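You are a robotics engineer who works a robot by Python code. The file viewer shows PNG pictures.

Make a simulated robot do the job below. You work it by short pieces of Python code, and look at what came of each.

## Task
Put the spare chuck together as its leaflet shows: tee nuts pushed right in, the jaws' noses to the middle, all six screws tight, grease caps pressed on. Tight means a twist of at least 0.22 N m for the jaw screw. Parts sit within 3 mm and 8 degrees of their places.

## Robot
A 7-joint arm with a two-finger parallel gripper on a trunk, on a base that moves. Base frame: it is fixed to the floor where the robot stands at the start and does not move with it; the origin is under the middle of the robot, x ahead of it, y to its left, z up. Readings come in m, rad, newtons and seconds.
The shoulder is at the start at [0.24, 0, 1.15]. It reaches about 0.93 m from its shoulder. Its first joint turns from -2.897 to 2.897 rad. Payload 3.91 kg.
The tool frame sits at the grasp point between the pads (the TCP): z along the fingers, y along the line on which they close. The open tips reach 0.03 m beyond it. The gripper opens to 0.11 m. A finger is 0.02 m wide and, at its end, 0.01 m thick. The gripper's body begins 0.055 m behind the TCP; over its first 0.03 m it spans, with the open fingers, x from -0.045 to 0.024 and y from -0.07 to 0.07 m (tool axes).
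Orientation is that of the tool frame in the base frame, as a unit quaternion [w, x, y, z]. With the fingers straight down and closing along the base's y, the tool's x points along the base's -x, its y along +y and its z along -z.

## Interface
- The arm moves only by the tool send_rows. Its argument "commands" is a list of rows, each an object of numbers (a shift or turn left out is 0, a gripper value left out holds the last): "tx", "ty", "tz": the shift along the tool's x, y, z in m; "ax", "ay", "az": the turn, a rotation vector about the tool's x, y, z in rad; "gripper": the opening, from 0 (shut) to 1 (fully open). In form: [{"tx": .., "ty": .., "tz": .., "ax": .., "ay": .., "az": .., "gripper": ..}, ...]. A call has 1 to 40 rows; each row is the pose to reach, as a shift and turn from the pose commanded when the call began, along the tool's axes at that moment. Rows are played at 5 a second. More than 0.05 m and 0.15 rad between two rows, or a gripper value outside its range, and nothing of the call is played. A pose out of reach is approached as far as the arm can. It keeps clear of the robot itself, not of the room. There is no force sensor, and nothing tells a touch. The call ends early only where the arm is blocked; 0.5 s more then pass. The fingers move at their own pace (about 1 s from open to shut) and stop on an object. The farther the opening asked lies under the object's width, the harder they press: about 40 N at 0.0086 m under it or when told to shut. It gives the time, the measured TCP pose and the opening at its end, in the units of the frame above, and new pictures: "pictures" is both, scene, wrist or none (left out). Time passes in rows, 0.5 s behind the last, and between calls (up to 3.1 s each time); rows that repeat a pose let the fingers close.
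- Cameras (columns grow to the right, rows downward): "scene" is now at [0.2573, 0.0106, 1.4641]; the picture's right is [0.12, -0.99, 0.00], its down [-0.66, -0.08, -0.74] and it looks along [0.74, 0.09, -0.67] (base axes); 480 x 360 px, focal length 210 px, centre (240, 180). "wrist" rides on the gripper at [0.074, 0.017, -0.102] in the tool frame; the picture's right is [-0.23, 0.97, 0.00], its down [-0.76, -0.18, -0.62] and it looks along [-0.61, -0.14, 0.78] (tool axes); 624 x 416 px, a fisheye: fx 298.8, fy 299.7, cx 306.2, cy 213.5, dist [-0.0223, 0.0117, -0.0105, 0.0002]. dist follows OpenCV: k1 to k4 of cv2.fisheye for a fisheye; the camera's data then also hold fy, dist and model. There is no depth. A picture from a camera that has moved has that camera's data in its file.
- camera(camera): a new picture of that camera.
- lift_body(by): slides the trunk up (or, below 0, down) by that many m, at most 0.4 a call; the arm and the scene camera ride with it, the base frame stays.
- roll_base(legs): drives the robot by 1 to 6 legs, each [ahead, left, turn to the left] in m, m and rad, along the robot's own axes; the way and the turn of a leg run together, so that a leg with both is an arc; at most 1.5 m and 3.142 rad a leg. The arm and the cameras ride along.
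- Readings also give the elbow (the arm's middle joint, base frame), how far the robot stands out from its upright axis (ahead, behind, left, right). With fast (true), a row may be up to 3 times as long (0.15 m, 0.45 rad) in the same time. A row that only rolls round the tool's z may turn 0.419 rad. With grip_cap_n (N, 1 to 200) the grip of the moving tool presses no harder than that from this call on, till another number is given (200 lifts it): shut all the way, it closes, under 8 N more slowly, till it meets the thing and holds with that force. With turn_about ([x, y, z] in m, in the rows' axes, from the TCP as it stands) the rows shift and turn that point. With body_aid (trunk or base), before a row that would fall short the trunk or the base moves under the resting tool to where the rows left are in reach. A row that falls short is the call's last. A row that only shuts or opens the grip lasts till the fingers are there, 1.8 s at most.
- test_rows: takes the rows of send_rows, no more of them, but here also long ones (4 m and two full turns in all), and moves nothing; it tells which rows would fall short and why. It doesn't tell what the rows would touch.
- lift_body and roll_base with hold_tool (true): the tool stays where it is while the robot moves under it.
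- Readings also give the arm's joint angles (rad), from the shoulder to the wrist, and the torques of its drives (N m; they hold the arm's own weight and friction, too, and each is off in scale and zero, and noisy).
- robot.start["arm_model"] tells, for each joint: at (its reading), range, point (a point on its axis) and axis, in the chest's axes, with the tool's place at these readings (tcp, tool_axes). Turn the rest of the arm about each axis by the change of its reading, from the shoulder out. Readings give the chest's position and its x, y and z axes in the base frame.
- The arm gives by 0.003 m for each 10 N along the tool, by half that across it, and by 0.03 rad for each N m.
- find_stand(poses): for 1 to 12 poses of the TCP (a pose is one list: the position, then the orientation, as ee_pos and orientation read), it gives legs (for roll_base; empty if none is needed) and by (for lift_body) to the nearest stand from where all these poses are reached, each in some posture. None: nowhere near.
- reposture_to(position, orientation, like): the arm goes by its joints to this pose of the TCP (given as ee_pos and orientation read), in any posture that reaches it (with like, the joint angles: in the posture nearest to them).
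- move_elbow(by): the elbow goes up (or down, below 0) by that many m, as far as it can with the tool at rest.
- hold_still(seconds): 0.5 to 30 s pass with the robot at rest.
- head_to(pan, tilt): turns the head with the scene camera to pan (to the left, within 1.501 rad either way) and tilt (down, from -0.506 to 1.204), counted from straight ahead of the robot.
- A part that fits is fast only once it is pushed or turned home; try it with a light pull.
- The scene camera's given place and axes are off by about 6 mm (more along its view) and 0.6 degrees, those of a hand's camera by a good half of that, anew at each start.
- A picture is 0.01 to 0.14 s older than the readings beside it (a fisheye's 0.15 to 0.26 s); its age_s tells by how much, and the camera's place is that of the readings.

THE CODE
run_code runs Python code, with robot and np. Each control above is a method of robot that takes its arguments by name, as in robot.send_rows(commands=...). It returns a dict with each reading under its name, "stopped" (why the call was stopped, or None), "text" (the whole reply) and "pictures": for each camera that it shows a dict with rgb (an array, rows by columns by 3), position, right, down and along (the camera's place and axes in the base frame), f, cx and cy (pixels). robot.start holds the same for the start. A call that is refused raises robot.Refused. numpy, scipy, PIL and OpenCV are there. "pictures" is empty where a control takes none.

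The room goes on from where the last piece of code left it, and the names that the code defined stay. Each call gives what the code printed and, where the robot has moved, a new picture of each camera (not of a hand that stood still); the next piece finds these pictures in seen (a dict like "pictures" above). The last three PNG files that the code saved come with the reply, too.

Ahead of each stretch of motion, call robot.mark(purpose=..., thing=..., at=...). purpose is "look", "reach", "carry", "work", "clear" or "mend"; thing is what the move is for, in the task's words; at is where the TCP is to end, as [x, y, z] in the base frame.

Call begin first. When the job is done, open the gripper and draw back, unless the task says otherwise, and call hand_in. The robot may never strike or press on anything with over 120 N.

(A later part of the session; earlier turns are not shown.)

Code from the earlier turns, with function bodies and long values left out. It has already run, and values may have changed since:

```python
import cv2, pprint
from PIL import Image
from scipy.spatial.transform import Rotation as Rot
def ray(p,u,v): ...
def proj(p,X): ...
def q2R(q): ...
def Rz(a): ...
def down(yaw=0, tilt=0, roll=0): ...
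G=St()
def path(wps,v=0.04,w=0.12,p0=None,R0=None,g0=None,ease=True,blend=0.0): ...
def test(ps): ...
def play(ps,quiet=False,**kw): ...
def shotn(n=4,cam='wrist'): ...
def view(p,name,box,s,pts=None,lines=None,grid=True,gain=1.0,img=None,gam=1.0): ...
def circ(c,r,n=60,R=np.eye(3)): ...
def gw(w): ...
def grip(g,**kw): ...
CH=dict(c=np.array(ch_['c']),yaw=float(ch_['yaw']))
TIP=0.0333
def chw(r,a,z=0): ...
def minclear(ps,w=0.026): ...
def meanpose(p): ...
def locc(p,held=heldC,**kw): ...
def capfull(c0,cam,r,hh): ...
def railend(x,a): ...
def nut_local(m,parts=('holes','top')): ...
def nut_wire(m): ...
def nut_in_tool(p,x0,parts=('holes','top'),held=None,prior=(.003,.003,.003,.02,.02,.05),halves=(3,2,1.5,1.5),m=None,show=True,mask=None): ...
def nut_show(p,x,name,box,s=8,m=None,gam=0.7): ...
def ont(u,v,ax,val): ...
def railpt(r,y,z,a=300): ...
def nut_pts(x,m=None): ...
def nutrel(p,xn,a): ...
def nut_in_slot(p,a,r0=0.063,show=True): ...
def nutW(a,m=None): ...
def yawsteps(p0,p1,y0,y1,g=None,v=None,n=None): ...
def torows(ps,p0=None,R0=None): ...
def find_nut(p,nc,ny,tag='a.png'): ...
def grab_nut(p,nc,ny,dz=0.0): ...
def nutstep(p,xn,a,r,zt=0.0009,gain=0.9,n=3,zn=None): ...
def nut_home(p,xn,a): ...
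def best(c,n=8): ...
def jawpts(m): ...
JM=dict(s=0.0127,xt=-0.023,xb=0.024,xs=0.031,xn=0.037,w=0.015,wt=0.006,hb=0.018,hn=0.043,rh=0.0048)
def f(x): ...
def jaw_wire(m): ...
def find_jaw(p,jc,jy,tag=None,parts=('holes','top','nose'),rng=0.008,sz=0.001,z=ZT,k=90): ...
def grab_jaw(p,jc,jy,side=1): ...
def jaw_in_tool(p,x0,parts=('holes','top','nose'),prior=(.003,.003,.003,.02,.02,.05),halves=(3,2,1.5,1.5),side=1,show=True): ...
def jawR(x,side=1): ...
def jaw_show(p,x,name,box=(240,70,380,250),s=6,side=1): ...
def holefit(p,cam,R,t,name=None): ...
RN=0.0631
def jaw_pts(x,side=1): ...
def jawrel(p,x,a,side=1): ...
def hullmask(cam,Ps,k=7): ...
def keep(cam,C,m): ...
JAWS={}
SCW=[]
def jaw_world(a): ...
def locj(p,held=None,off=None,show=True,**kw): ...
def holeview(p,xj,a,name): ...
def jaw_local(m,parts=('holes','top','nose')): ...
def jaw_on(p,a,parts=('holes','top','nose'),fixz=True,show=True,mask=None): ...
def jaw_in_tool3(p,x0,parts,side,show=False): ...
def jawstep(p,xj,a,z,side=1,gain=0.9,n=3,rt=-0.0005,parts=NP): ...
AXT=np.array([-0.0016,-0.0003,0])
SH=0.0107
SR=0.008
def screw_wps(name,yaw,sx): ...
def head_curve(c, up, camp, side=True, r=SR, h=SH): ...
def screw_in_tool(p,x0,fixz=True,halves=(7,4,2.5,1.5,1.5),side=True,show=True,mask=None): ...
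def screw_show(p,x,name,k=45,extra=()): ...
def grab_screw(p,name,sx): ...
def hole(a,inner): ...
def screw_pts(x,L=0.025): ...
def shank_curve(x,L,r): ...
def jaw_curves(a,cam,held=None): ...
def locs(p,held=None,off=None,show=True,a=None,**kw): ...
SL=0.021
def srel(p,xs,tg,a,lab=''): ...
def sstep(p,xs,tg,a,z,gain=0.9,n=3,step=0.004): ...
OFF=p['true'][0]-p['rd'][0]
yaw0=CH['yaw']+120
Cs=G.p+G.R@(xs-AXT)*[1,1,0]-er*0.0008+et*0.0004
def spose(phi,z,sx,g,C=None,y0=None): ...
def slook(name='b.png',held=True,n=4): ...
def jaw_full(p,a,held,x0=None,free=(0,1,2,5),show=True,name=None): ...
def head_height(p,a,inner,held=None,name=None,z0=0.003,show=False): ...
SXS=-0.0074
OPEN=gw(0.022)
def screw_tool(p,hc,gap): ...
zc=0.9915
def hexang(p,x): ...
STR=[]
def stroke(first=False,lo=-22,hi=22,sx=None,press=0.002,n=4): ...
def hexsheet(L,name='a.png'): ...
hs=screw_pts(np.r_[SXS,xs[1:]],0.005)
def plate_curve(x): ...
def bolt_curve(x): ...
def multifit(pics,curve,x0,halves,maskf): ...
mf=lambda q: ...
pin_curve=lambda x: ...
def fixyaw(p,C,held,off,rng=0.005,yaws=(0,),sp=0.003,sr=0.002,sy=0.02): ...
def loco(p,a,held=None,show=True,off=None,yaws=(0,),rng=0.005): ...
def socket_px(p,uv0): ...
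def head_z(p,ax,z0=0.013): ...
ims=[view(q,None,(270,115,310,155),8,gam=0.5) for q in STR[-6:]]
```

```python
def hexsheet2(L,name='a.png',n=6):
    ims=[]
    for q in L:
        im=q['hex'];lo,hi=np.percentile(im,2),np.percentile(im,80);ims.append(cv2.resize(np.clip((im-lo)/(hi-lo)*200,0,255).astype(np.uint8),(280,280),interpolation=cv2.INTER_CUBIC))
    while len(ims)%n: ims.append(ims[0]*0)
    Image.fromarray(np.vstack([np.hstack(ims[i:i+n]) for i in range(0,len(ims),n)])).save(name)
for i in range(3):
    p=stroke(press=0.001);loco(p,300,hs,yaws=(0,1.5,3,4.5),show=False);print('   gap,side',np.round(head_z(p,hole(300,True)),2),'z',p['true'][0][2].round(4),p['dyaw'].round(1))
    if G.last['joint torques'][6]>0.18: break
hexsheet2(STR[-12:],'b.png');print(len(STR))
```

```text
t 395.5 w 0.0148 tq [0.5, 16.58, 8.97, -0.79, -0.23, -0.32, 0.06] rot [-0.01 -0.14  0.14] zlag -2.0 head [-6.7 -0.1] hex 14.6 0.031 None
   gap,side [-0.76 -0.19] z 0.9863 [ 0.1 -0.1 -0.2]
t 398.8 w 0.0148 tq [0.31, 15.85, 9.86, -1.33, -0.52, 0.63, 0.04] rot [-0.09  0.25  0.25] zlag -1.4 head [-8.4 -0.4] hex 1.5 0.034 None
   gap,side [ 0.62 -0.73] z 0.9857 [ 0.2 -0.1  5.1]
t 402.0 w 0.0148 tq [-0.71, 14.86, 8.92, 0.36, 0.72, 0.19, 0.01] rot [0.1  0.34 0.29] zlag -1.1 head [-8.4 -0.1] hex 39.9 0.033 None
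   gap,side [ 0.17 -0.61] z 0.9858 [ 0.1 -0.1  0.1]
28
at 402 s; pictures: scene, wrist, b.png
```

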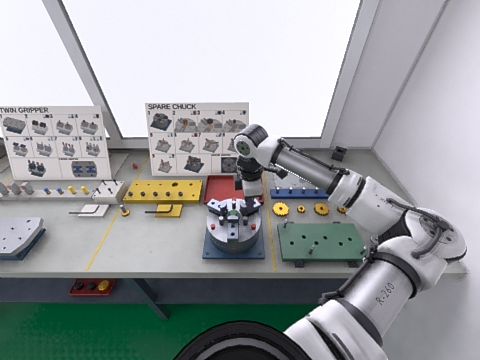

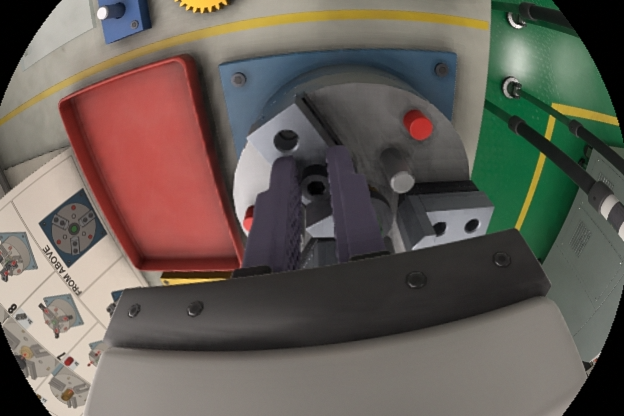

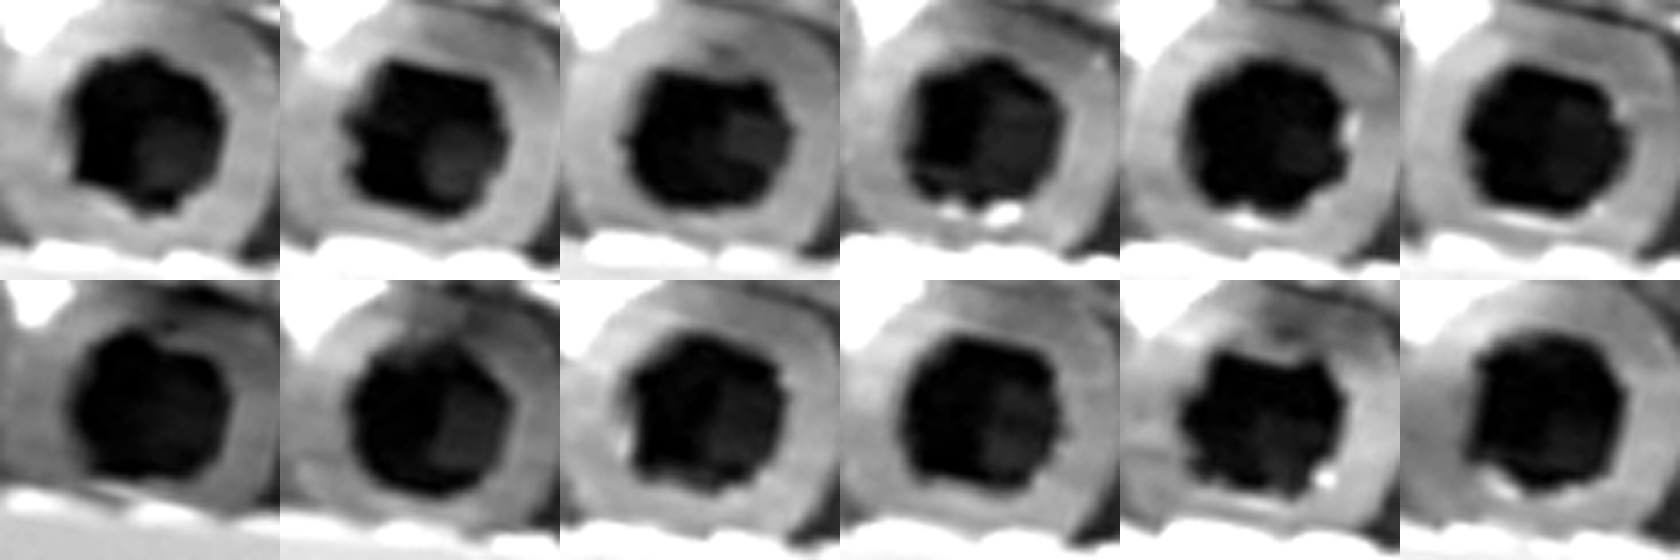

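```python
zc+=0.0015
for i in range(6):
    p=stroke(press=0.001);loco(p,300,hs,yaws=(0,1.5,3,4.5),show=False);print('   gap,side',np.round(head_z(p,hole(300,True)),2),'z',p['true'][0][2].round(4),p['dyaw'].round(1))
    if G.last['joint torques'][6]>0.18: break
hexsheet2(STR[-6:],'b.png');print(len(STR))
ims=[view(q,None,(268,118,308,158),7,gam=0.5) for q in STR[-12:]];Image.fromarray(np.vstack([np.hstack(ims[:6]),np.hstack(ims[6:])])).save('a.png')
```

```text
t 405.8 w 0.0153 tq [0.02, 20.15, 14.44, -1.01, -0.28, -0.03, 0.07] rot [-0.08 -0.    0.18] zlag -1.2 head [-6.9  0.3] hex 18.2 0.036 None
   gap,side [-0.46 -0.3 ] z 0.9871 [ 0.1 -0.2  0.1]
t 409.1 w 0.0132 tq [-0.11, 16.81, 9.68, -1.47, -0.57, 0.59, 0.1] rot [-0.27 -0.07  0.05] zlag 3.0 head [-4.5  0.8] hex 11.2 0.027 None
fix: good 120 med 0.36 true-cmd [ 1.6 -3.2 -0.2] true-read [ 3.9 -1.2 -2.3] rot [ 0.12 -0.18  4.23] z 0.9918
   gap,side [-0.68 -0.12] z 0.9918 [ 0.1 -0.2  4.2]
t 412.1 w 0.0145 tq [0.44, 15.1, 8.83, -1.21, -0.34, 0.14, 0.16] rot [ 0.08 -0.08 -0.08] zlag 2.5 head [-4.6  0.3] hex 43.6 0.033 None
   gap,side [-1.72  0.13] z 0.9901 [ 0.1 -0.   5.3]
t 415.3 w 0.0139 tq [0.12, 16.12, 9.02, -0.69, -0.26, -0.09, 0.0] rot [0.22 0.04 0.37] zlag 1.4 head [-4.3 -0.2] hex 59.5 0.049 None
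   gap,side [-0.47 -0.66] z 0.9909 [ 0.1 -0.1  0.4]
t 418.4 w 0.0139 tq [0.38, 16.11, 9.13, -0.36, -0.01, -0.1, 0.23] rot [ 0.03 -0.18 -0.08] zlag 1.9 head [-3.8  0.6] hex 59.2 0.028 None
   gap,side [-1.   -0.52] z 0.9918 [ 0.  -0.1  4.3]
33
at 418 s; pictures: scene, wrist, b.png, a.png
```

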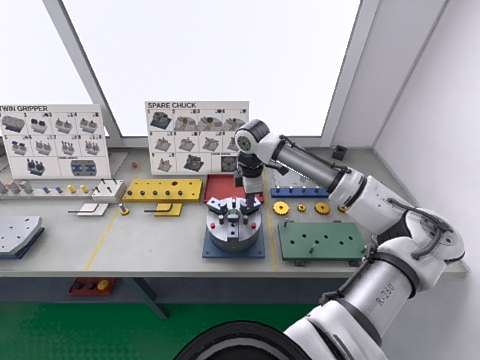

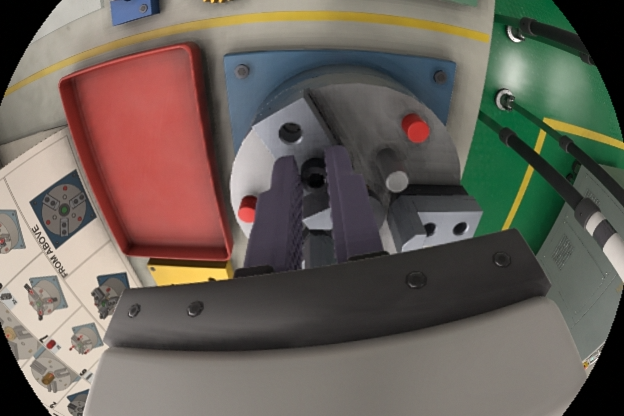

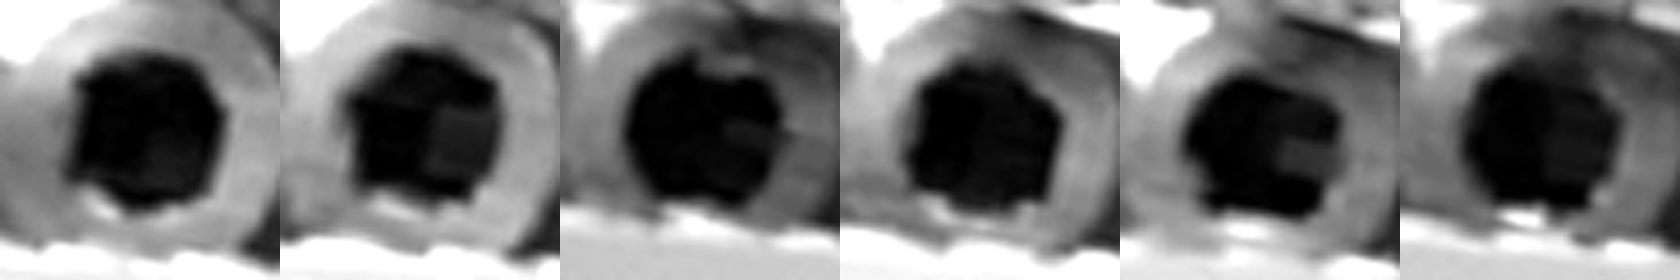

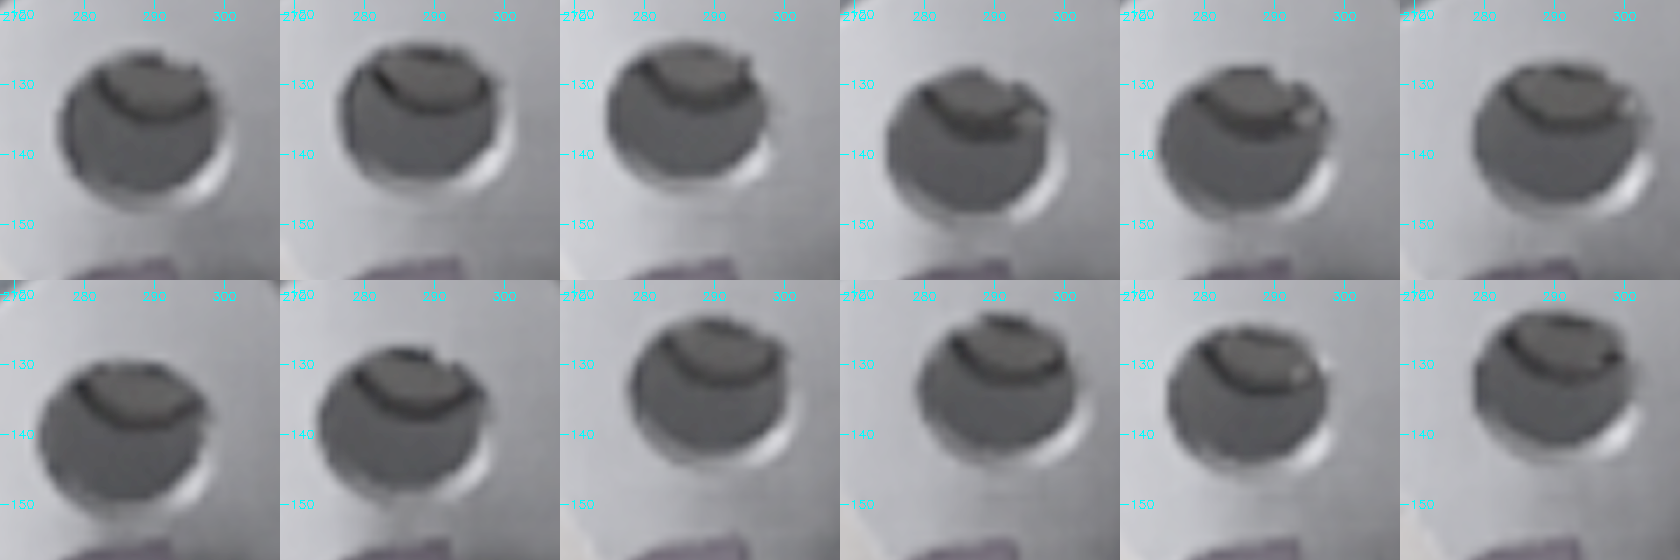

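```python
zc=0.9895
play([(G.p,G.R,OPEN)]+[spose(f,zc,SXS+0.0005,OPEN) for f in(12,2,-8,-16,-20,-20)],fast=True,grip_cap_n=200)
p=shotn(4);loco(p,300,hs,yaws=(-3,-1.5,0));h,R=p['true'];print('tips above jaw',(h[2]-TIP-hole(300,True)[2])*1e3,'screw in tool',R.T@(hole(300,True)+[0,0,SH]-h)*1e3,head_z(p,hole(300,True),0.0105))
view(p,'a.png',(270,120,370,240),8,gam=0.5);
```

```text
t 420.4 hand [0.6533 0.0188 0.9892] hand-cmd mm [-1.5  0.  -0.3] read-cmd [-1.  -0.5  0.4] rot deg [0.13 0.16 0.04] w 0.0217 stop None
  q [1.049, 1.485, -1.417, 2.009, 1.56, -1.745, -1.484] tq [-0.15, 17.67, 10.63, -0.32, -0.11, -0.08, 0.09] chest z 1.1579
fix: good 128 med 0.29 true-cmd [ 3.1 -2.1 -0.8] true-read [ 4.7 -2.1 -0.5] rot [-0.   -0.17 -1.49] z 0.9887
tips above jaw 3.262933330767437 screw in tool [-7.8569  0.6678 25.8684] (np.float64(-0.2717220200409553), np.float64(-0.9489391074442527))
at 420 s; pictures: scene, wrist, a.png
```

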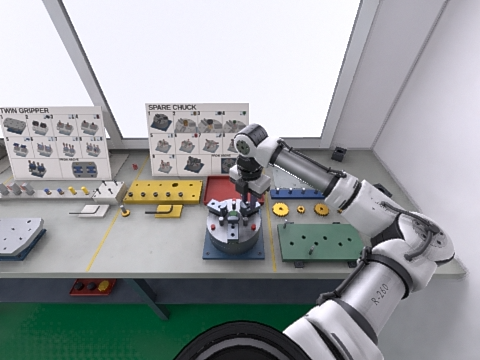

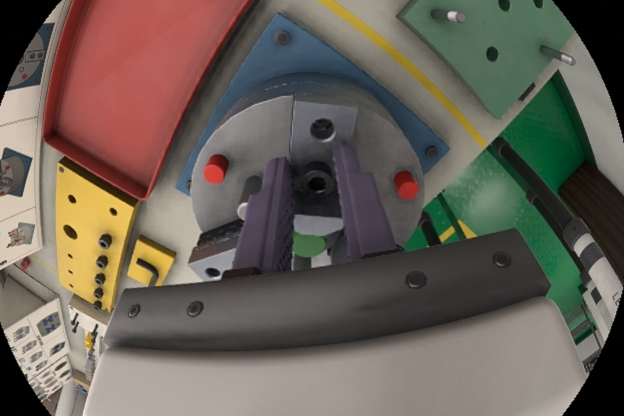

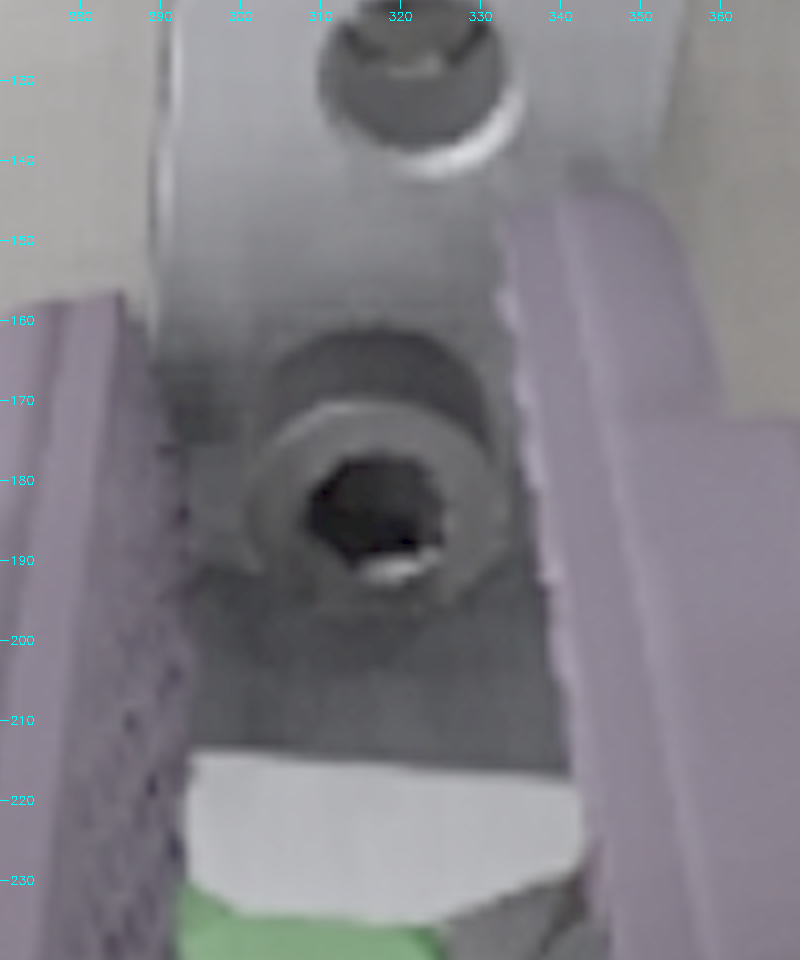

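```python
sx=SXS+0.0005
def rep(r,n=4,sx_=None):
    p=shotn(n);rot=np.degrees(Rot.from_matrix(G.R.T@p['rd'][1]).as_rotvec());rot2=np.degrees(Rot.from_matrix(G.R.T@q2R(r['orientation'])).as_rotvec())
    x=screw_in_tool(p,np.r_[SXS if sx_ is None else sx_,-0.0003,0.0255],show=False);an,mag,im,c=hexang(p,x);p['hex']=im;STR.append(p)
    print('t',r['time'],'w',r['grip_width'],'tq',r['joint torques'],'rotz',rot[2].round(2),rot2[2].round(2),'q7',r['joint angles'][6],'head',np.round(x[:2]*1e3,1),'hex',round(an,1),round(mag,3));return p
rep(play([spose(-20,zc,sx,0.0)],quiet=True))
rep(play([spose(f,zc,sx,0.0) for f in(-13.5,-7,0)],quiet=True))
rep(play([spose(f,zc,sx,0.0) for f in(7,14,21)],quiet=True))
hexsheet2(STR[-3:],'b.png',3)
```

```text
t 421.2 w 0.0152 tq [0.58, 16.75, 10.76, -0.02, -0.28, 0.53, 0.05] rotz -0.02 0.03 q7 -1.482 head [-7.8 -0.6] hex 13.5 0.019
t 422.5 w 0.015 tq [-0.6, 16.96, 10.61, -0.12, -0.16, 0.61, 0.15] rotz 0.14 0.29 q7 -1.131 head [-8.5 -0.2] hex 9.7 0.045
t 423.4 w 0.015 tq [-0.18, 16.59, 10.78, -0.85, -0.27, 0.75, 0.17] rotz -0.31 -0.3 q7 -0.77 head [-8.5 -0.6] hex 4.0 0.025
at 423 s; pictures: scene, wrist, b.png
```

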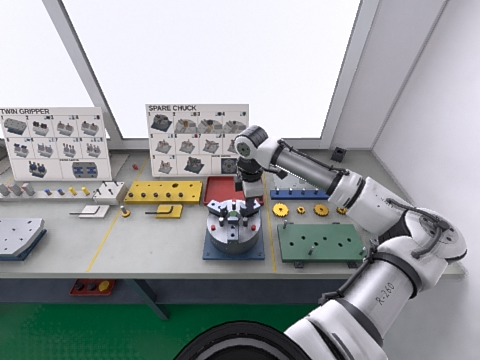

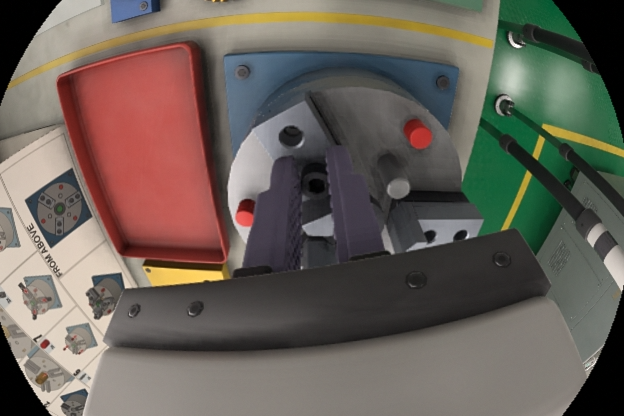

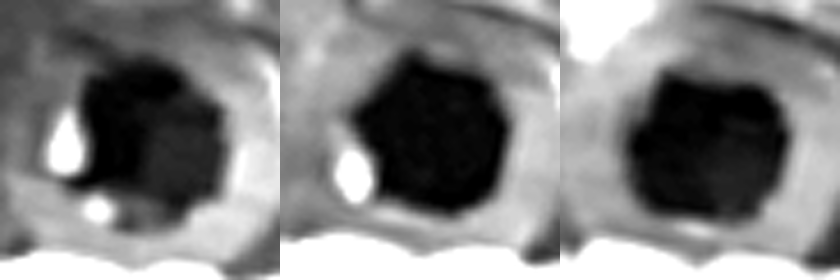

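```python
def firm(lo=-21,hi=21,sx=SXS+0.0005):
    r=play([(G.p,G.R,OPEN)]+[spose(f,zc,sx,OPEN) for f in np.linspace(hi,lo,4)[1:]]+[spose(lo,zc,sx,OPEN),spose(lo,zc,sx,0.0)],quiet=True,fast=True);rep(r)
    r=play([spose(f,zc,sx,0.0) for f in np.linspace(lo,hi,6)[1:]],quiet=True);return rep(r)
firm();firm()
hexsheet2(STR[-4:],'b.png',4)
```

```text
t 425.9 w 0.0152 tq [1.0, 15.63, 9.42, -0.2, -0.34, 0.22, 0.09] rotz -0.04 -0.02 q7 -1.499 head [-7.2 -0.3] hex 0.2 0.011
t 427.3 w 0.0147 tq [0.46, 17.11, 11.91, -0.41, -0.46, 0.45, 0.17] rotz -0.18 -0.14 q7 -0.764 head [-6.8 -0.4] hex 7.4 0.053
t 429.2 w 0.0147 tq [0.06, 17.01, 10.72, -0.57, -0.31, 0.49, 0.09] rotz -0.16 -0.02 q7 -1.501 head [-6.5  0.9] hex 29.3 0.003
t 430.6 w 0.0136 tq [0.41, 16.6, 10.9, -0.47, -0.5, 0.47, -0.07] rotz 0.48 0.52 q7 -0.756 head [-6.5  0.2] hex 10.3 0.031
at 431 s; pictures: scene, wrist, b.png
```

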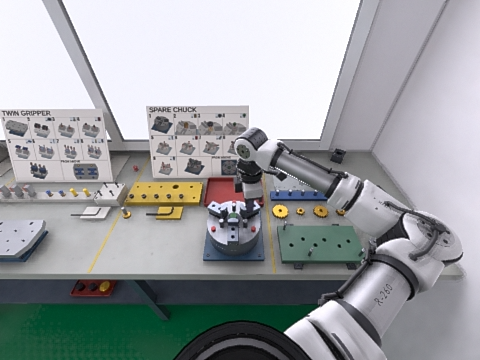

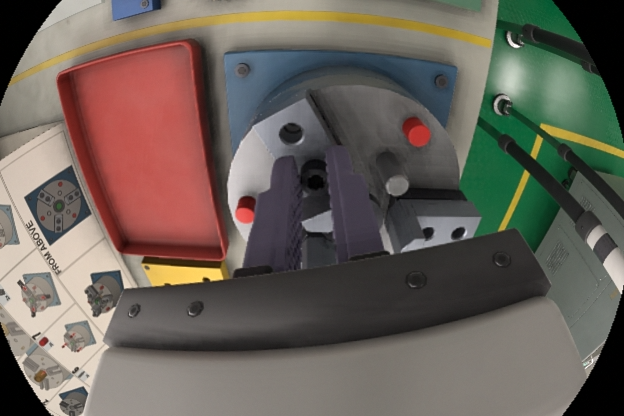

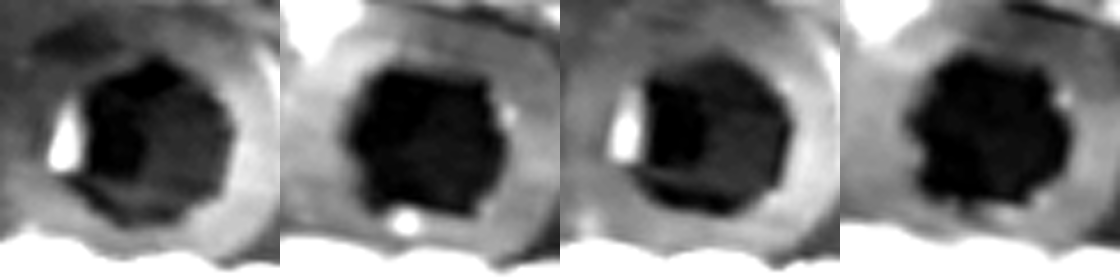

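```python
sx=-0.004
play([(G.p,G.R,OPEN)]+[spose(f,zc-0.001,s_,OPEN) for f,s_ in((13,-0.0065),(5,-0.005),(-4,sx),(-4,sx))],quiet=True,fast=True)
p=shotn(3);loco(p,300,hs,yaws=(-3,-1.5,0));h,R=p['true'];print('tips above jaw',(h[2]-TIP-hole(300,True)[2])*1e3,'screw in tool',R.T@(hole(300,True)+[0,0,SH]-h)*1e3)
zc2=zc-0.001
r=play([spose(-4,zc2,sx,0.0)],quiet=True)
def tqrep(r,lab): 
    rot2=np.degrees(Rot.from_matrix(G.R.T@q2R(r['orientation'])).as_rotvec());print(lab,'t',r['time'],'w',r['grip_width'],'j7',r['joint torques'][6],'rotz',rot2[2].round(2),'q7',r['joint angles'][6],r['joint torques'][:6])
tqrep(r,-4)
for f in(-3.5,-3.0,-2.5,-2.0,-1.5,-0.8):
    tqrep(play([spose(f,zc2,sx,0.0)],quiet=True),f)
```

```text
fix: good 124 med 0.29 true-cmd [ 2.5 -2.   0.4] true-read [ 3.1 -3.5  0.9] rot [ 0.06 -0.19  0.02] z 0.9889
tips above jaw 3.41196922771847 screw in tool [-4.4275  0.8364 25.9923]
-4 t 433.9 w 0.0152 j7 0.04 rotz 0.13 q7 -1.19 [-0.56, 15.17, 8.72, -0.83, -0.31, 0.47]
-3.5 t 434.3 w 0.0152 j7 0.17 rotz -0.22 q7 -1.189 [0.6, 15.59, 9.28, -1.0, -0.61, 0.48]
-3.0 t 434.5 w 0.0152 j7 0.19 rotz -0.61 q7 -1.187 [-0.84, 14.45, 8.26, -0.84, -0.5, 0.84]
-2.5 t 434.9 w 0.0152 j7 0.14 rotz -0.34 q7 -1.173 [-0.95, 15.91, 9.15, -0.88, -0.42, 1.0]
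-2.0 t 435.3 w 0.0152 j7 0.17 rotz -0.08 q7 -1.161 [-0.37, 15.5, 9.27, -0.56, -0.59, 1.14]
-1.5 t 435.6 w 0.0152 j7 0.11 rotz -0.47 q7 -1.157 [-0.24, 15.16, 9.55, -0.85, -0.31, 0.96]
-0.8 t 436.1 w 0.0152 j7 0.17 rotz -0.19 q7 -1.14 [-0.27, 14.91, 9.02, -0.56, -0.46, 1.06]
at 436 s; pictures: scene, wrist
```

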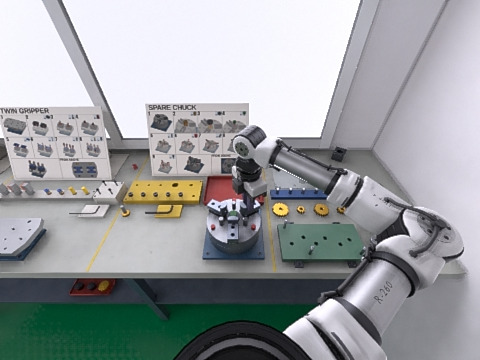

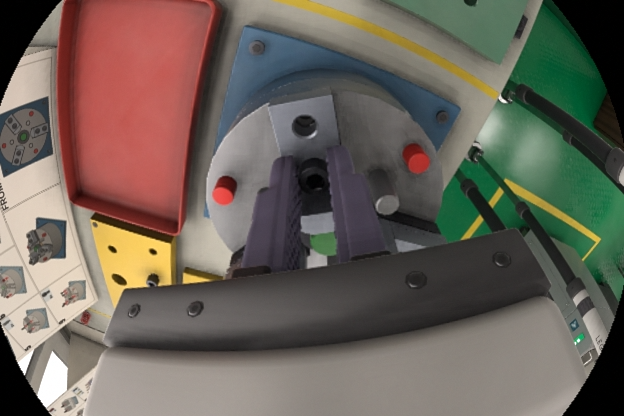

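```python
SCW.append(np.vstack([circ(hole(300,True),SR,20),circ(hole(300,True)+[0,0,SH],SR,20)]))
for nm_,yw in(('s2',130),('s5',100),('s6',100)):
    g,zg,R0=screw_wps(nm_,yw,-0.0016)
    print(nm_,end=' ');test([(G.p+[0,0,0.06],G.R,None),(np.r_[g[:2],1.0],R0,None),(np.r_[g[:2],zg],R0,None)])
print(G.last['text'])
```

```text
s2 every row is in reach
s5 every row is in reach
s6 every row is in reach
time: 436.1
ee_pos: [0.65, 0.0191, 0.9882]
orientation: [0.002, 0.912, -0.411, 0.002]
grip_width: 0.0152
joint angles: [1.056, 1.531, -1.454, 2.023, 1.583, -1.695, -1.14]
joint torques: [-0.27, 14.91, 9.02, -0.56, -0.46, 1.06, 0.17]
elbow: [0.4734, -0.293, 1.147]
joints allow a turn about the tool's z of: [4.189, -1.745]
trunk travel left (down, up): [-0.674, 0.009]
robot x, y, heading: [-0.0216, -0.0865, 0.188]
stands out: [0.74, 0.34, 0.34, 0.365]
chest position: [0.115, -0.0595, 1.1583]
chest axes: [[0.9819, 0.1891, 0.0005], [-0.1891, 0.9819, 0.0002], [-0.0005, -0.0003, 1.0]]
head pan, tilt: [0.0, 0.757]
at 436 s; pictures: scene, wrist
```

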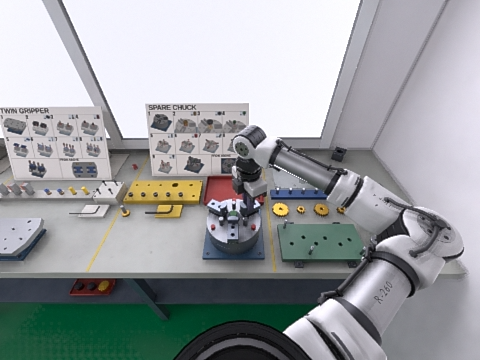

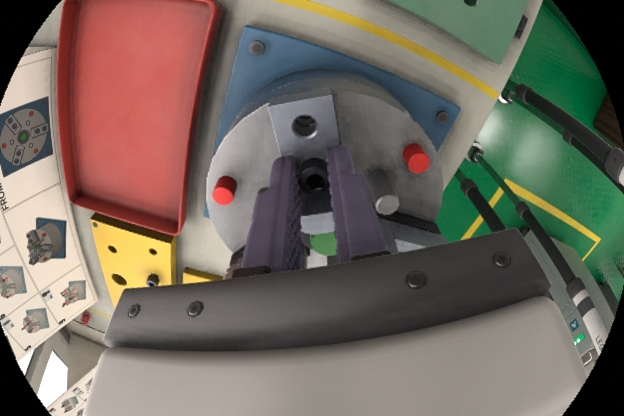

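```python
def fetch_screw(name,yaw,sx,y0):
    g,zg,R0=screw_wps(name,yaw,sx)
    w1=np.r_[G.p[:2],1.018];d=g[:2]-G.p[:2];u=d/np.linalg.norm(d);w2=np.r_[G.p[:2]+u*0.04,1.03];w3=np.r_[g[:2]-u*0.045,0.995]
    ya=y0+np.clip(yaw-y0,-8,8);yb=yaw-np.clip(yaw-ya,-12,12)
    ps=path([(w1,None,None,0.018),(w2,down(ya),gw(0.026),0.03)]+(yawsteps(w2,w3,ya,yb,gw(0.03)) if abs(yb-ya)>1 else [(w3,down(yb),gw(0.03))])+[((*g[:2],zg+0.045),R0,gw(0.03),0.025),((*g[:2],zg+0.022),R0,gw(0.03),0.012)],w=0.145,blend=0.7)
    r=test(ps);assert 'every row' in r['text'];assert min(minclear(ps))[0]>25
    robot.mark(purpose='reach',thing='jaw screw',at=[g[0],g[1],zg])
    play(ps+[ps[-1]]*2,quiet=True)
    p=shotn(3);meanpose(p);p,xs=grab_screw(p,name,sx);screw_show(p,xs,'b.png');xs[1]=-0.0003
    assert 0.0135<G.last['grip_width']<0.0162
    return p,xs
robot.mark(purpose='clear',thing='jaw screw',at=[G.p[0],G.p[1],1.018])
grip(gw(0.023),quiet=True)
p=shotn(4);loco(p,300,hs,yaws=(0,));y=jaw_full(p,300,hs,name='a.png');print(head_z(p,hole(300,True),0.0105))
p,xs=fetch_screw('s2',CH['yaw']+120+33,-0.0016,CH['yaw']+121)
```

```text
fix: good 116 med 0.2 true-cmd [ 1.7 -1.9 -1.7] true-read [ 2.1 -2.7 -0.7] rot [-0.01  0.01  0.05] z 0.9868
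efit n 67 / 102 med px 0.29 x [ -0.28   0.12   0.08 -13.02]
(np.float64(-0.37305630253610217), np.float64(-0.265434076024153))
every row is in reach
efit n 41 / 42 med px 0.61 x [-4.94 -0.73 48.07]
expected [ 0.6959 -1.0024 48.0742]
t 443.2 hand [0.7221 0.2924 0.9034] hand-cmd mm [-3.  -1.1 -1.7] read-cmd [-0.2 -0.8  0.7] rot deg [-0.13  0.15  0.1 ] w 0.0155 stop None
  q [0.274, 1.466, -1.569, 1.321, 1.47, -1.548, -1.614] tq [0.6, 22.46, 10.25, 0.18, -0.19, 0.01, 0.06] chest z 1.1592
efit n 20 / 42 med px 0.24 x [-0.67 -0.51 24.97]
efit n 18 / 42 med px 0.24 x [-0.28 -0.42 24.2 ]
at 443 s; pictures: scene, wrist, a.png, b.png
```

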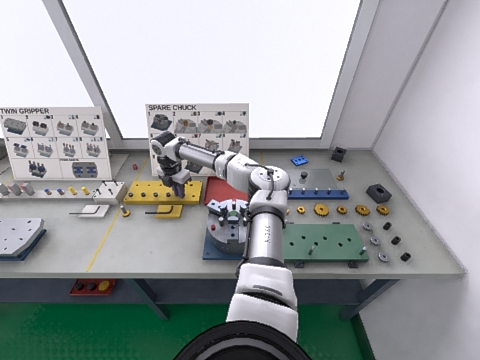

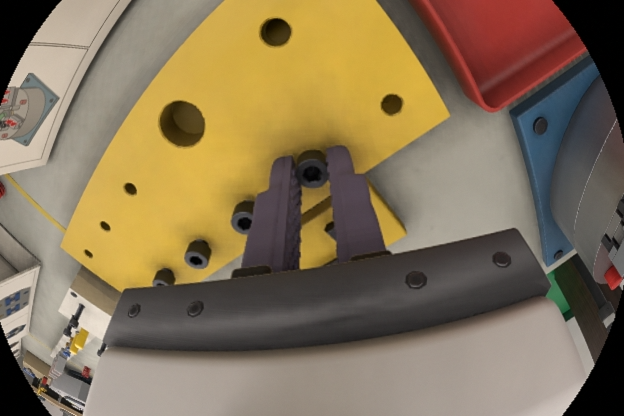

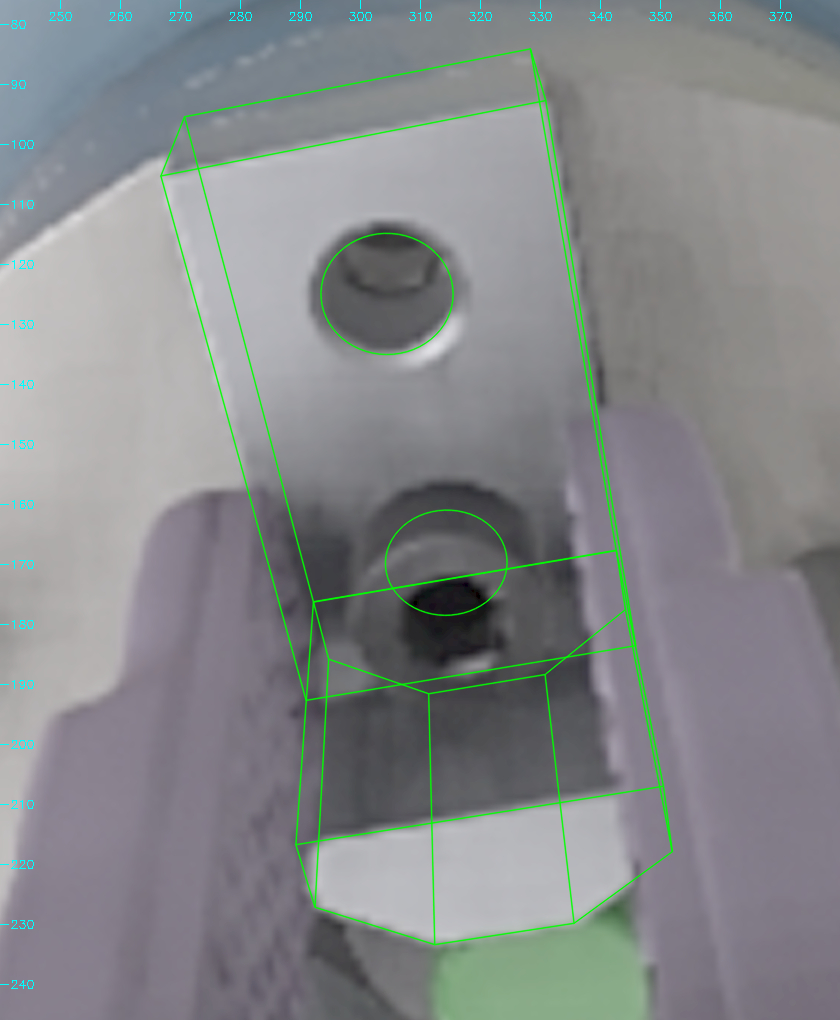

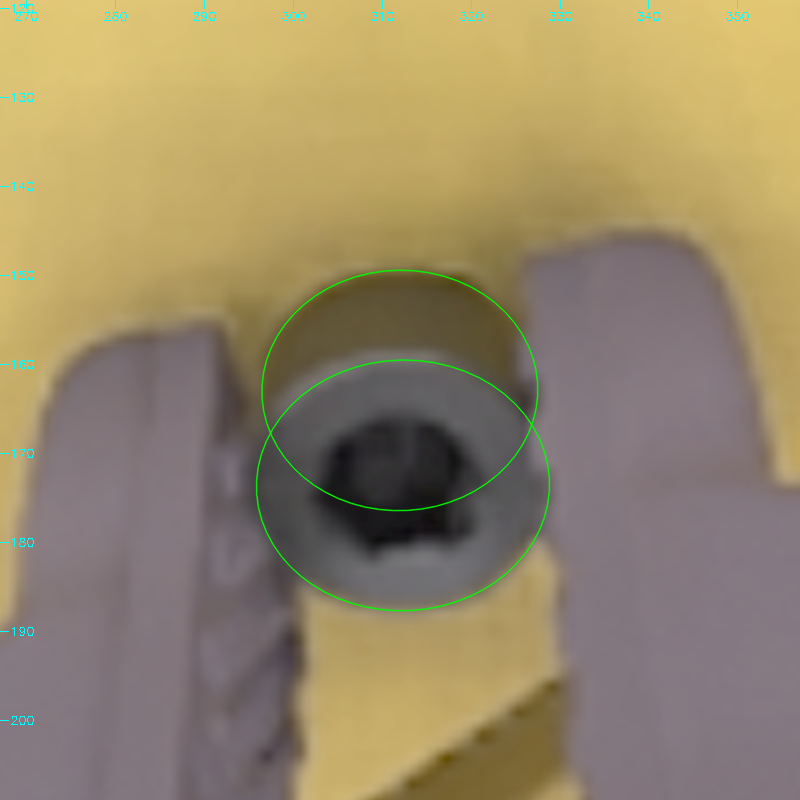

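```python
def set_jaw(a,y):
    A=Rz(CH['yaw']+a);JAWS[a]=(chw(RN,a,0.0124)+A@[y[0],y[1],0],CH['yaw']+a+180+np.degrees(y[3]))
def jhole(a,inner):
    c,yw=JAWS[a];return c+Rz(yw)@[0.0127 if inner else -0.0127,0,JM['hb']]
set_jaw(300,y)
def carry_screw(xs,a,inner,yaw,y0,h0=0.010):
    global OFF
    Ri=down(yaw);tg=jhole(a,inner);tcp=tg-Ri@(xs-AXT)*[1,1,0];tcp[2]=tg[2]+xs[2]+SH
    d=tcp[:2]-G.p[:2];u=d/np.linalg.norm(d);hov=tcp+[0,0,SL+h0]
    w1=G.p+[0,0,0.03];w2=np.r_[G.p[:2]+u*0.035,1.015];w3=np.r_[tcp[:2]-u*0.09,1.05];w4=np.r_[tcp[:2]-u*0.004,1.048]
    ya=y0+np.clip(yaw-y0,-12,12);yb=yaw-np.clip(yaw-ya,-16,16)
    ps=path([(w1,None,None,0.012),(w2,down(ya),None,0.035)]+(yawsteps(w2,w3,ya,yb) if abs(yb-ya)>1 else [(w3,down(yb))])+[(w4,Ri,None,0.03),(hov,Ri,None,0.012)],blend=0.6,w=0.145)
    r=test(ps);assert 'every row' in r['text']
    robot.mark(purpose='carry',thing='jaw screw',at=tcp.tolist())
    play(ps+[ps[-1]]*2,quiet=True)
    p=shotn(3);loco(p,None,screw_pts(xs,SL),off=-Ri@AXT*[1,1,0]*1.0,rng=0.007);OFF=p['true'][0]-p['rd'][0];x2=screw_in_tool(p,xs);p['e']=srel(p,xs,tg,a)
    return p,tg
def sstep(p,xs,tg,a,z,gain=0.8,n=2,step=0.004,hold=2):
    A=Rz(CH['yaw']+a);h,R=p['true'];e=A.T@(h+R@(xs+[0,0,SH+SL])-tg);d=A@np.array([-gain*e[0],-gain*e[1],z-e[2]]);k=max(1,int(np.ceil(abs(d[2])/step)));p0=G.p.copy()
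    rr=play([(p0+np.r_[d[:2],d[2]*min(1,(i+1)/k)],G.R,G.g) for i in range(k+hold)],quiet=True)
    p=shotn(n);loco(p,None,screw_pts(xs,SL),show=False);p['lag']=p['true'][0]-G.p
    print('want',round(z*1e3,1),'lag',np.round(A.T@p['lag']*1e3,1),'read lag z',round((rr['ee_pos'][2]-G.p[2])*1e3,1),'tq',rr['joint torques'],rr['stopped'],'score',p['score'],end=' ');p['e']=srel(p,xs,tg,a);p['tq']=rr['joint torques'][1]+rr['joint torques'][2];return p
def enter_screw(p,xs,tg,a):
    tq0=G.last['joint torques'][1]+G.last['joint torques'][2]
    p=sstep(p,xs,tg,a,0.002)
    for i in range(3):
        if np.hypot(*p['e'][:2])<0.001: break
        p=sstep(p,xs,tg,a,p['e'][2]-0.0012,gain=0.8)
    if np.hypot(*p['e'][:2])>0.0013: print('NOT LINED UP');return p
    p=sstep(p,xs,tg,a,-0.005,gain=0.7)
    if p['e'][2]>-0.0025 or p['tq']<tq0-3.5: print('CAUGHT AT THE TOP');return p
    p=sstep(p,xs,tg,a,-0.015,gain=0.5,hold=1)
    if p['e'][2]<-0.0125 and p['tq']>tq0-3.5: p=sstep(p,xs,tg,a,-0.0205,gain=0.5,hold=1);p['in']=True
    return p
a=300;yaw=CH['yaw']+153
p,tg=carry_screw(xs,a,False,yaw,yaw)
view(p,'a.png',(180,40,500,270),4,pts=proj(p,p['C'][0]),gam=0.7);
```

```text
every row is in reach
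fix: good 193 med 0.28 true-cmd [ 0.8  0.9 -1.8] true-read [ 3.6 -1.2 -2.1] rot [-0.02 -0.27  0.04] z 1.0171
efit n 18 / 42 med px 0.2 x [-0.7  -0.69 24.97]
 tip-hole (r,y,z) mm [-1.42  0.66  8.19]
at 447 s; pictures: scene, wrist, a.png
```

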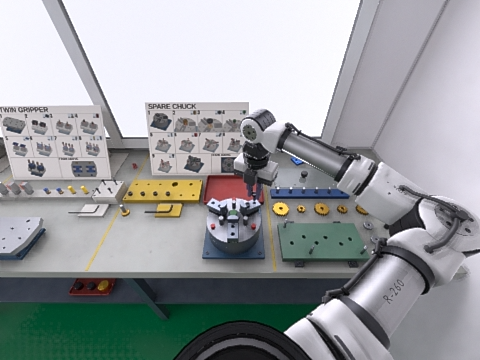

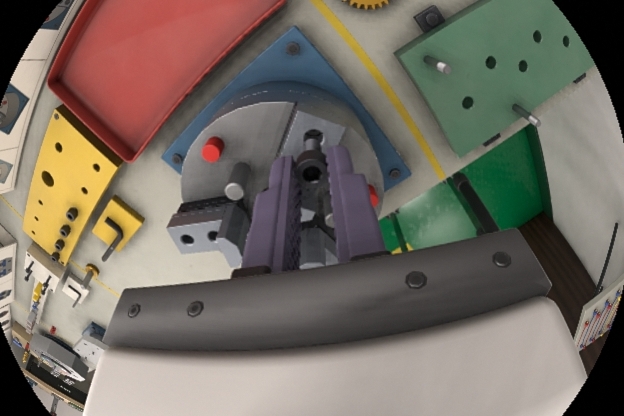

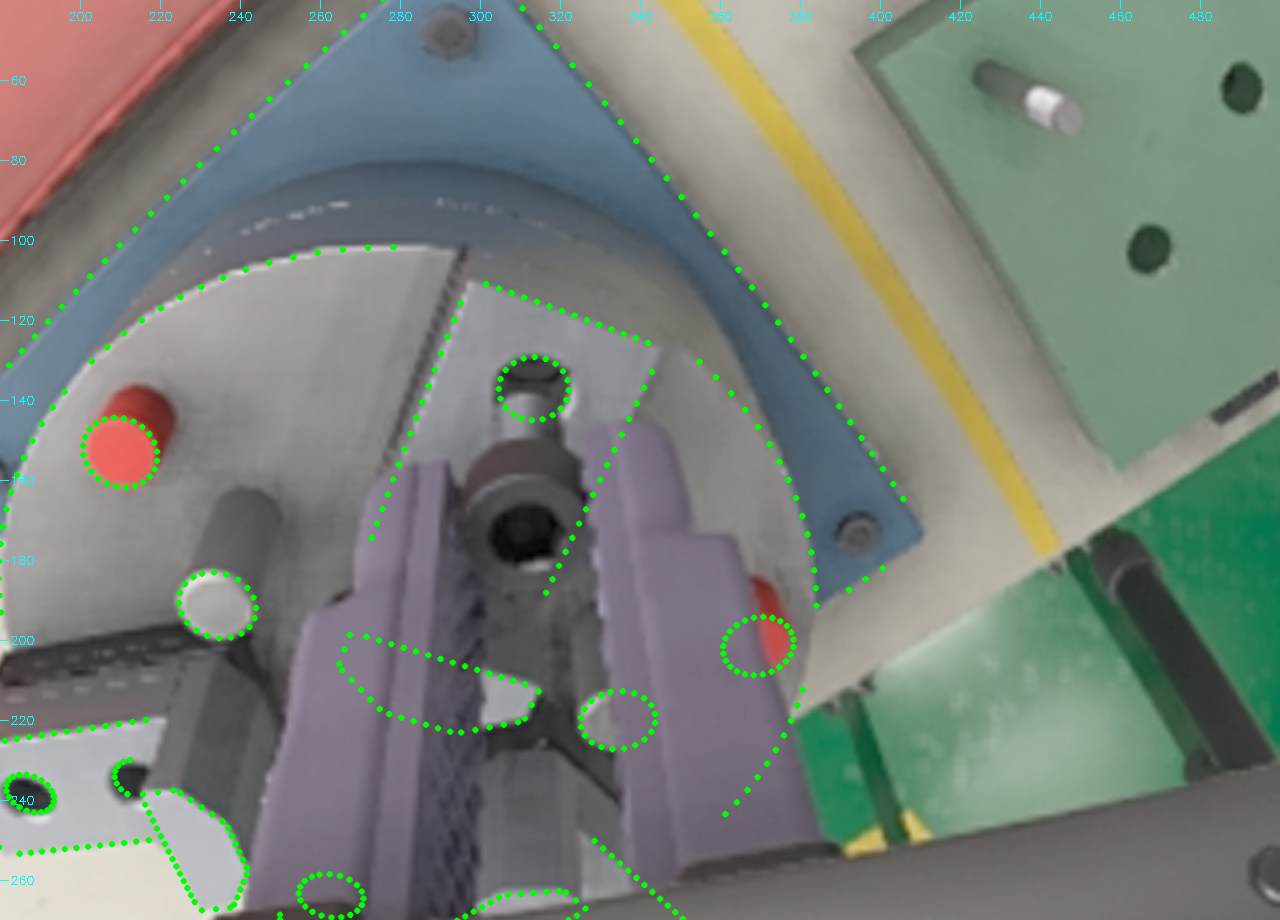

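```python
p=enter_screw(p,xs,tg,a)
view(p,'a.png',(260,90,360,210),7,gam=0.5);
```

```text
want 2.0 lag [ 1.1  0.7 -1.9] read lag z 0.3 tq [0.67, 17.34, 10.55, -1.05, -0.22, 0.0, 0.03] None score 173  tip-hole (r,y,z) mm [ 0.92 -0.41  1.89]
want 0.7 lag [ 1.6  0.4 -2. ] read lag z 0.4 tq [0.82, 17.13, 10.51, -0.76, -0.22, 0.01, 0.03] None score 165  tip-hole (r,y,z) mm [ 0.68 -0.37  0.61]
fix: good 147 med 0.39 true-cmd [ 1.5 -1.  -0.9] true-read [ 4.  -2.3 -2. ] rot [-0.06 -0.34 -0.02] z 1.0049
want -5.0 lag [ 1.7  0.5 -0.9] read lag z 1.5 tq [1.03, 16.79, 9.54, -1.86, -0.8, 0.19, 0.04] None score 147  tip-hole (r,y,z) mm [ 0.17 -0.11 -3.94]
want -15.0 lag [1.5 0.7 1.4] read lag z 0.7 tq [1.22, 17.57, 10.84, -2.51, -1.27, 0.34, 0.0] None score 137  tip-hole (r,y,z) mm [ -0.19  -0.11 -12.67]
want -20.5 lag [1.1 0.  3. ] read lag z 6.6 tq [1.25, 14.52, 5.97, -2.0, -1.4, 0.4, 0.06] None score 135  tip-hole (r,y,z) mm [ -0.43  -0.34 -18.91]
at 451 s; pictures: scene, wrist, a.png
```

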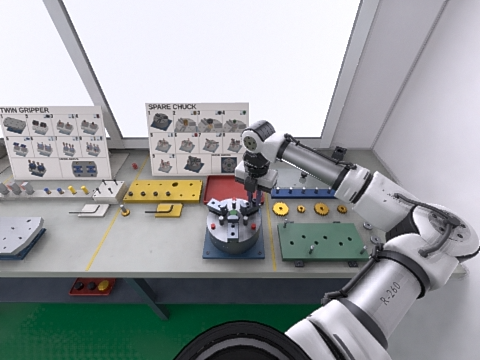

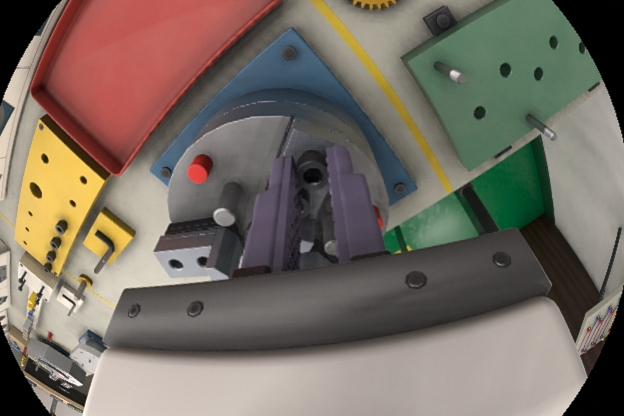

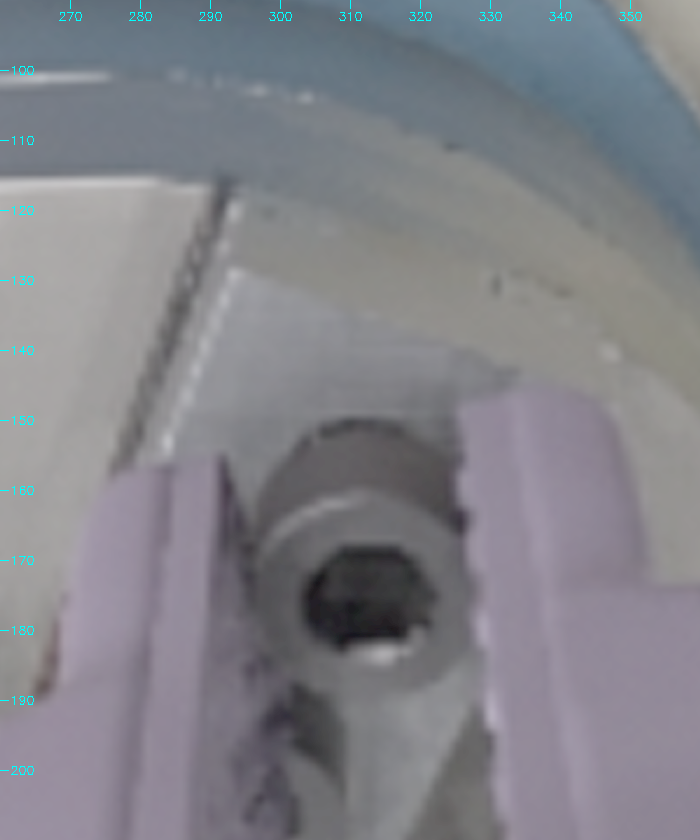

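```python
def start_screw(p,xs,tg,a,yaw,turn,ease=0.0025,pull=True):
    global Cs,yaw0
    yaw0=yaw;Cs=G.p+G.R@(xs-AXT)*[1,1,0];z=G.p[2]+ease
    robot.mark(purpose='work',thing='jaw screw',at=G.p.tolist())
    k=int(np.ceil(turn/16));r=play([spose(f,z,xs[0],0.0) for f in np.linspace(0,turn,k+1)[1:]]+[spose(turn,z,xs[0],0.0)],fast=True,quiet=True);print('turned',r['joint torques'],round((r['ee_pos'][2]-G.p[2])*1e3,1))
    lag=r['ee_pos'][2]-G.p[2]
    if pull:
        r=play([spose(turn,z+lag+0.0028,xs[0],0.0)]*2,quiet=True);print('pull',r['joint torques'],'lag',round((r['ee_pos'][2]-G.p[2])*1e3,1))
    p=shotn(3);loco(p,None,screw_pts(xs,0.005),yaws=(0,2));print('gap, side',np.round(head_z(p,tg),2));return p
p=start_screw(p,xs,tg,a,yaw,66)
view(p,'a.png',(260,90,360,210),7,gam=0.5);
```

```text
turned [2.62, 16.73, 8.54, -2.39, -1.31, -0.53, 0.04] 2.8
pull [2.02, 20.24, 13.34, -2.27, -1.16, -0.14, 0.08] lag -2.7
fix: good 144 med 0.31 true-cmd [-0.2 -1.1 -5.8] true-read [ 2.5 -2.9 -2.5] rot [ 0.  -0.1  0.1] z 0.9893
gap, side [ 4.47 -0.  ]
at 453 s; pictures: scene, wrist, a.png
```

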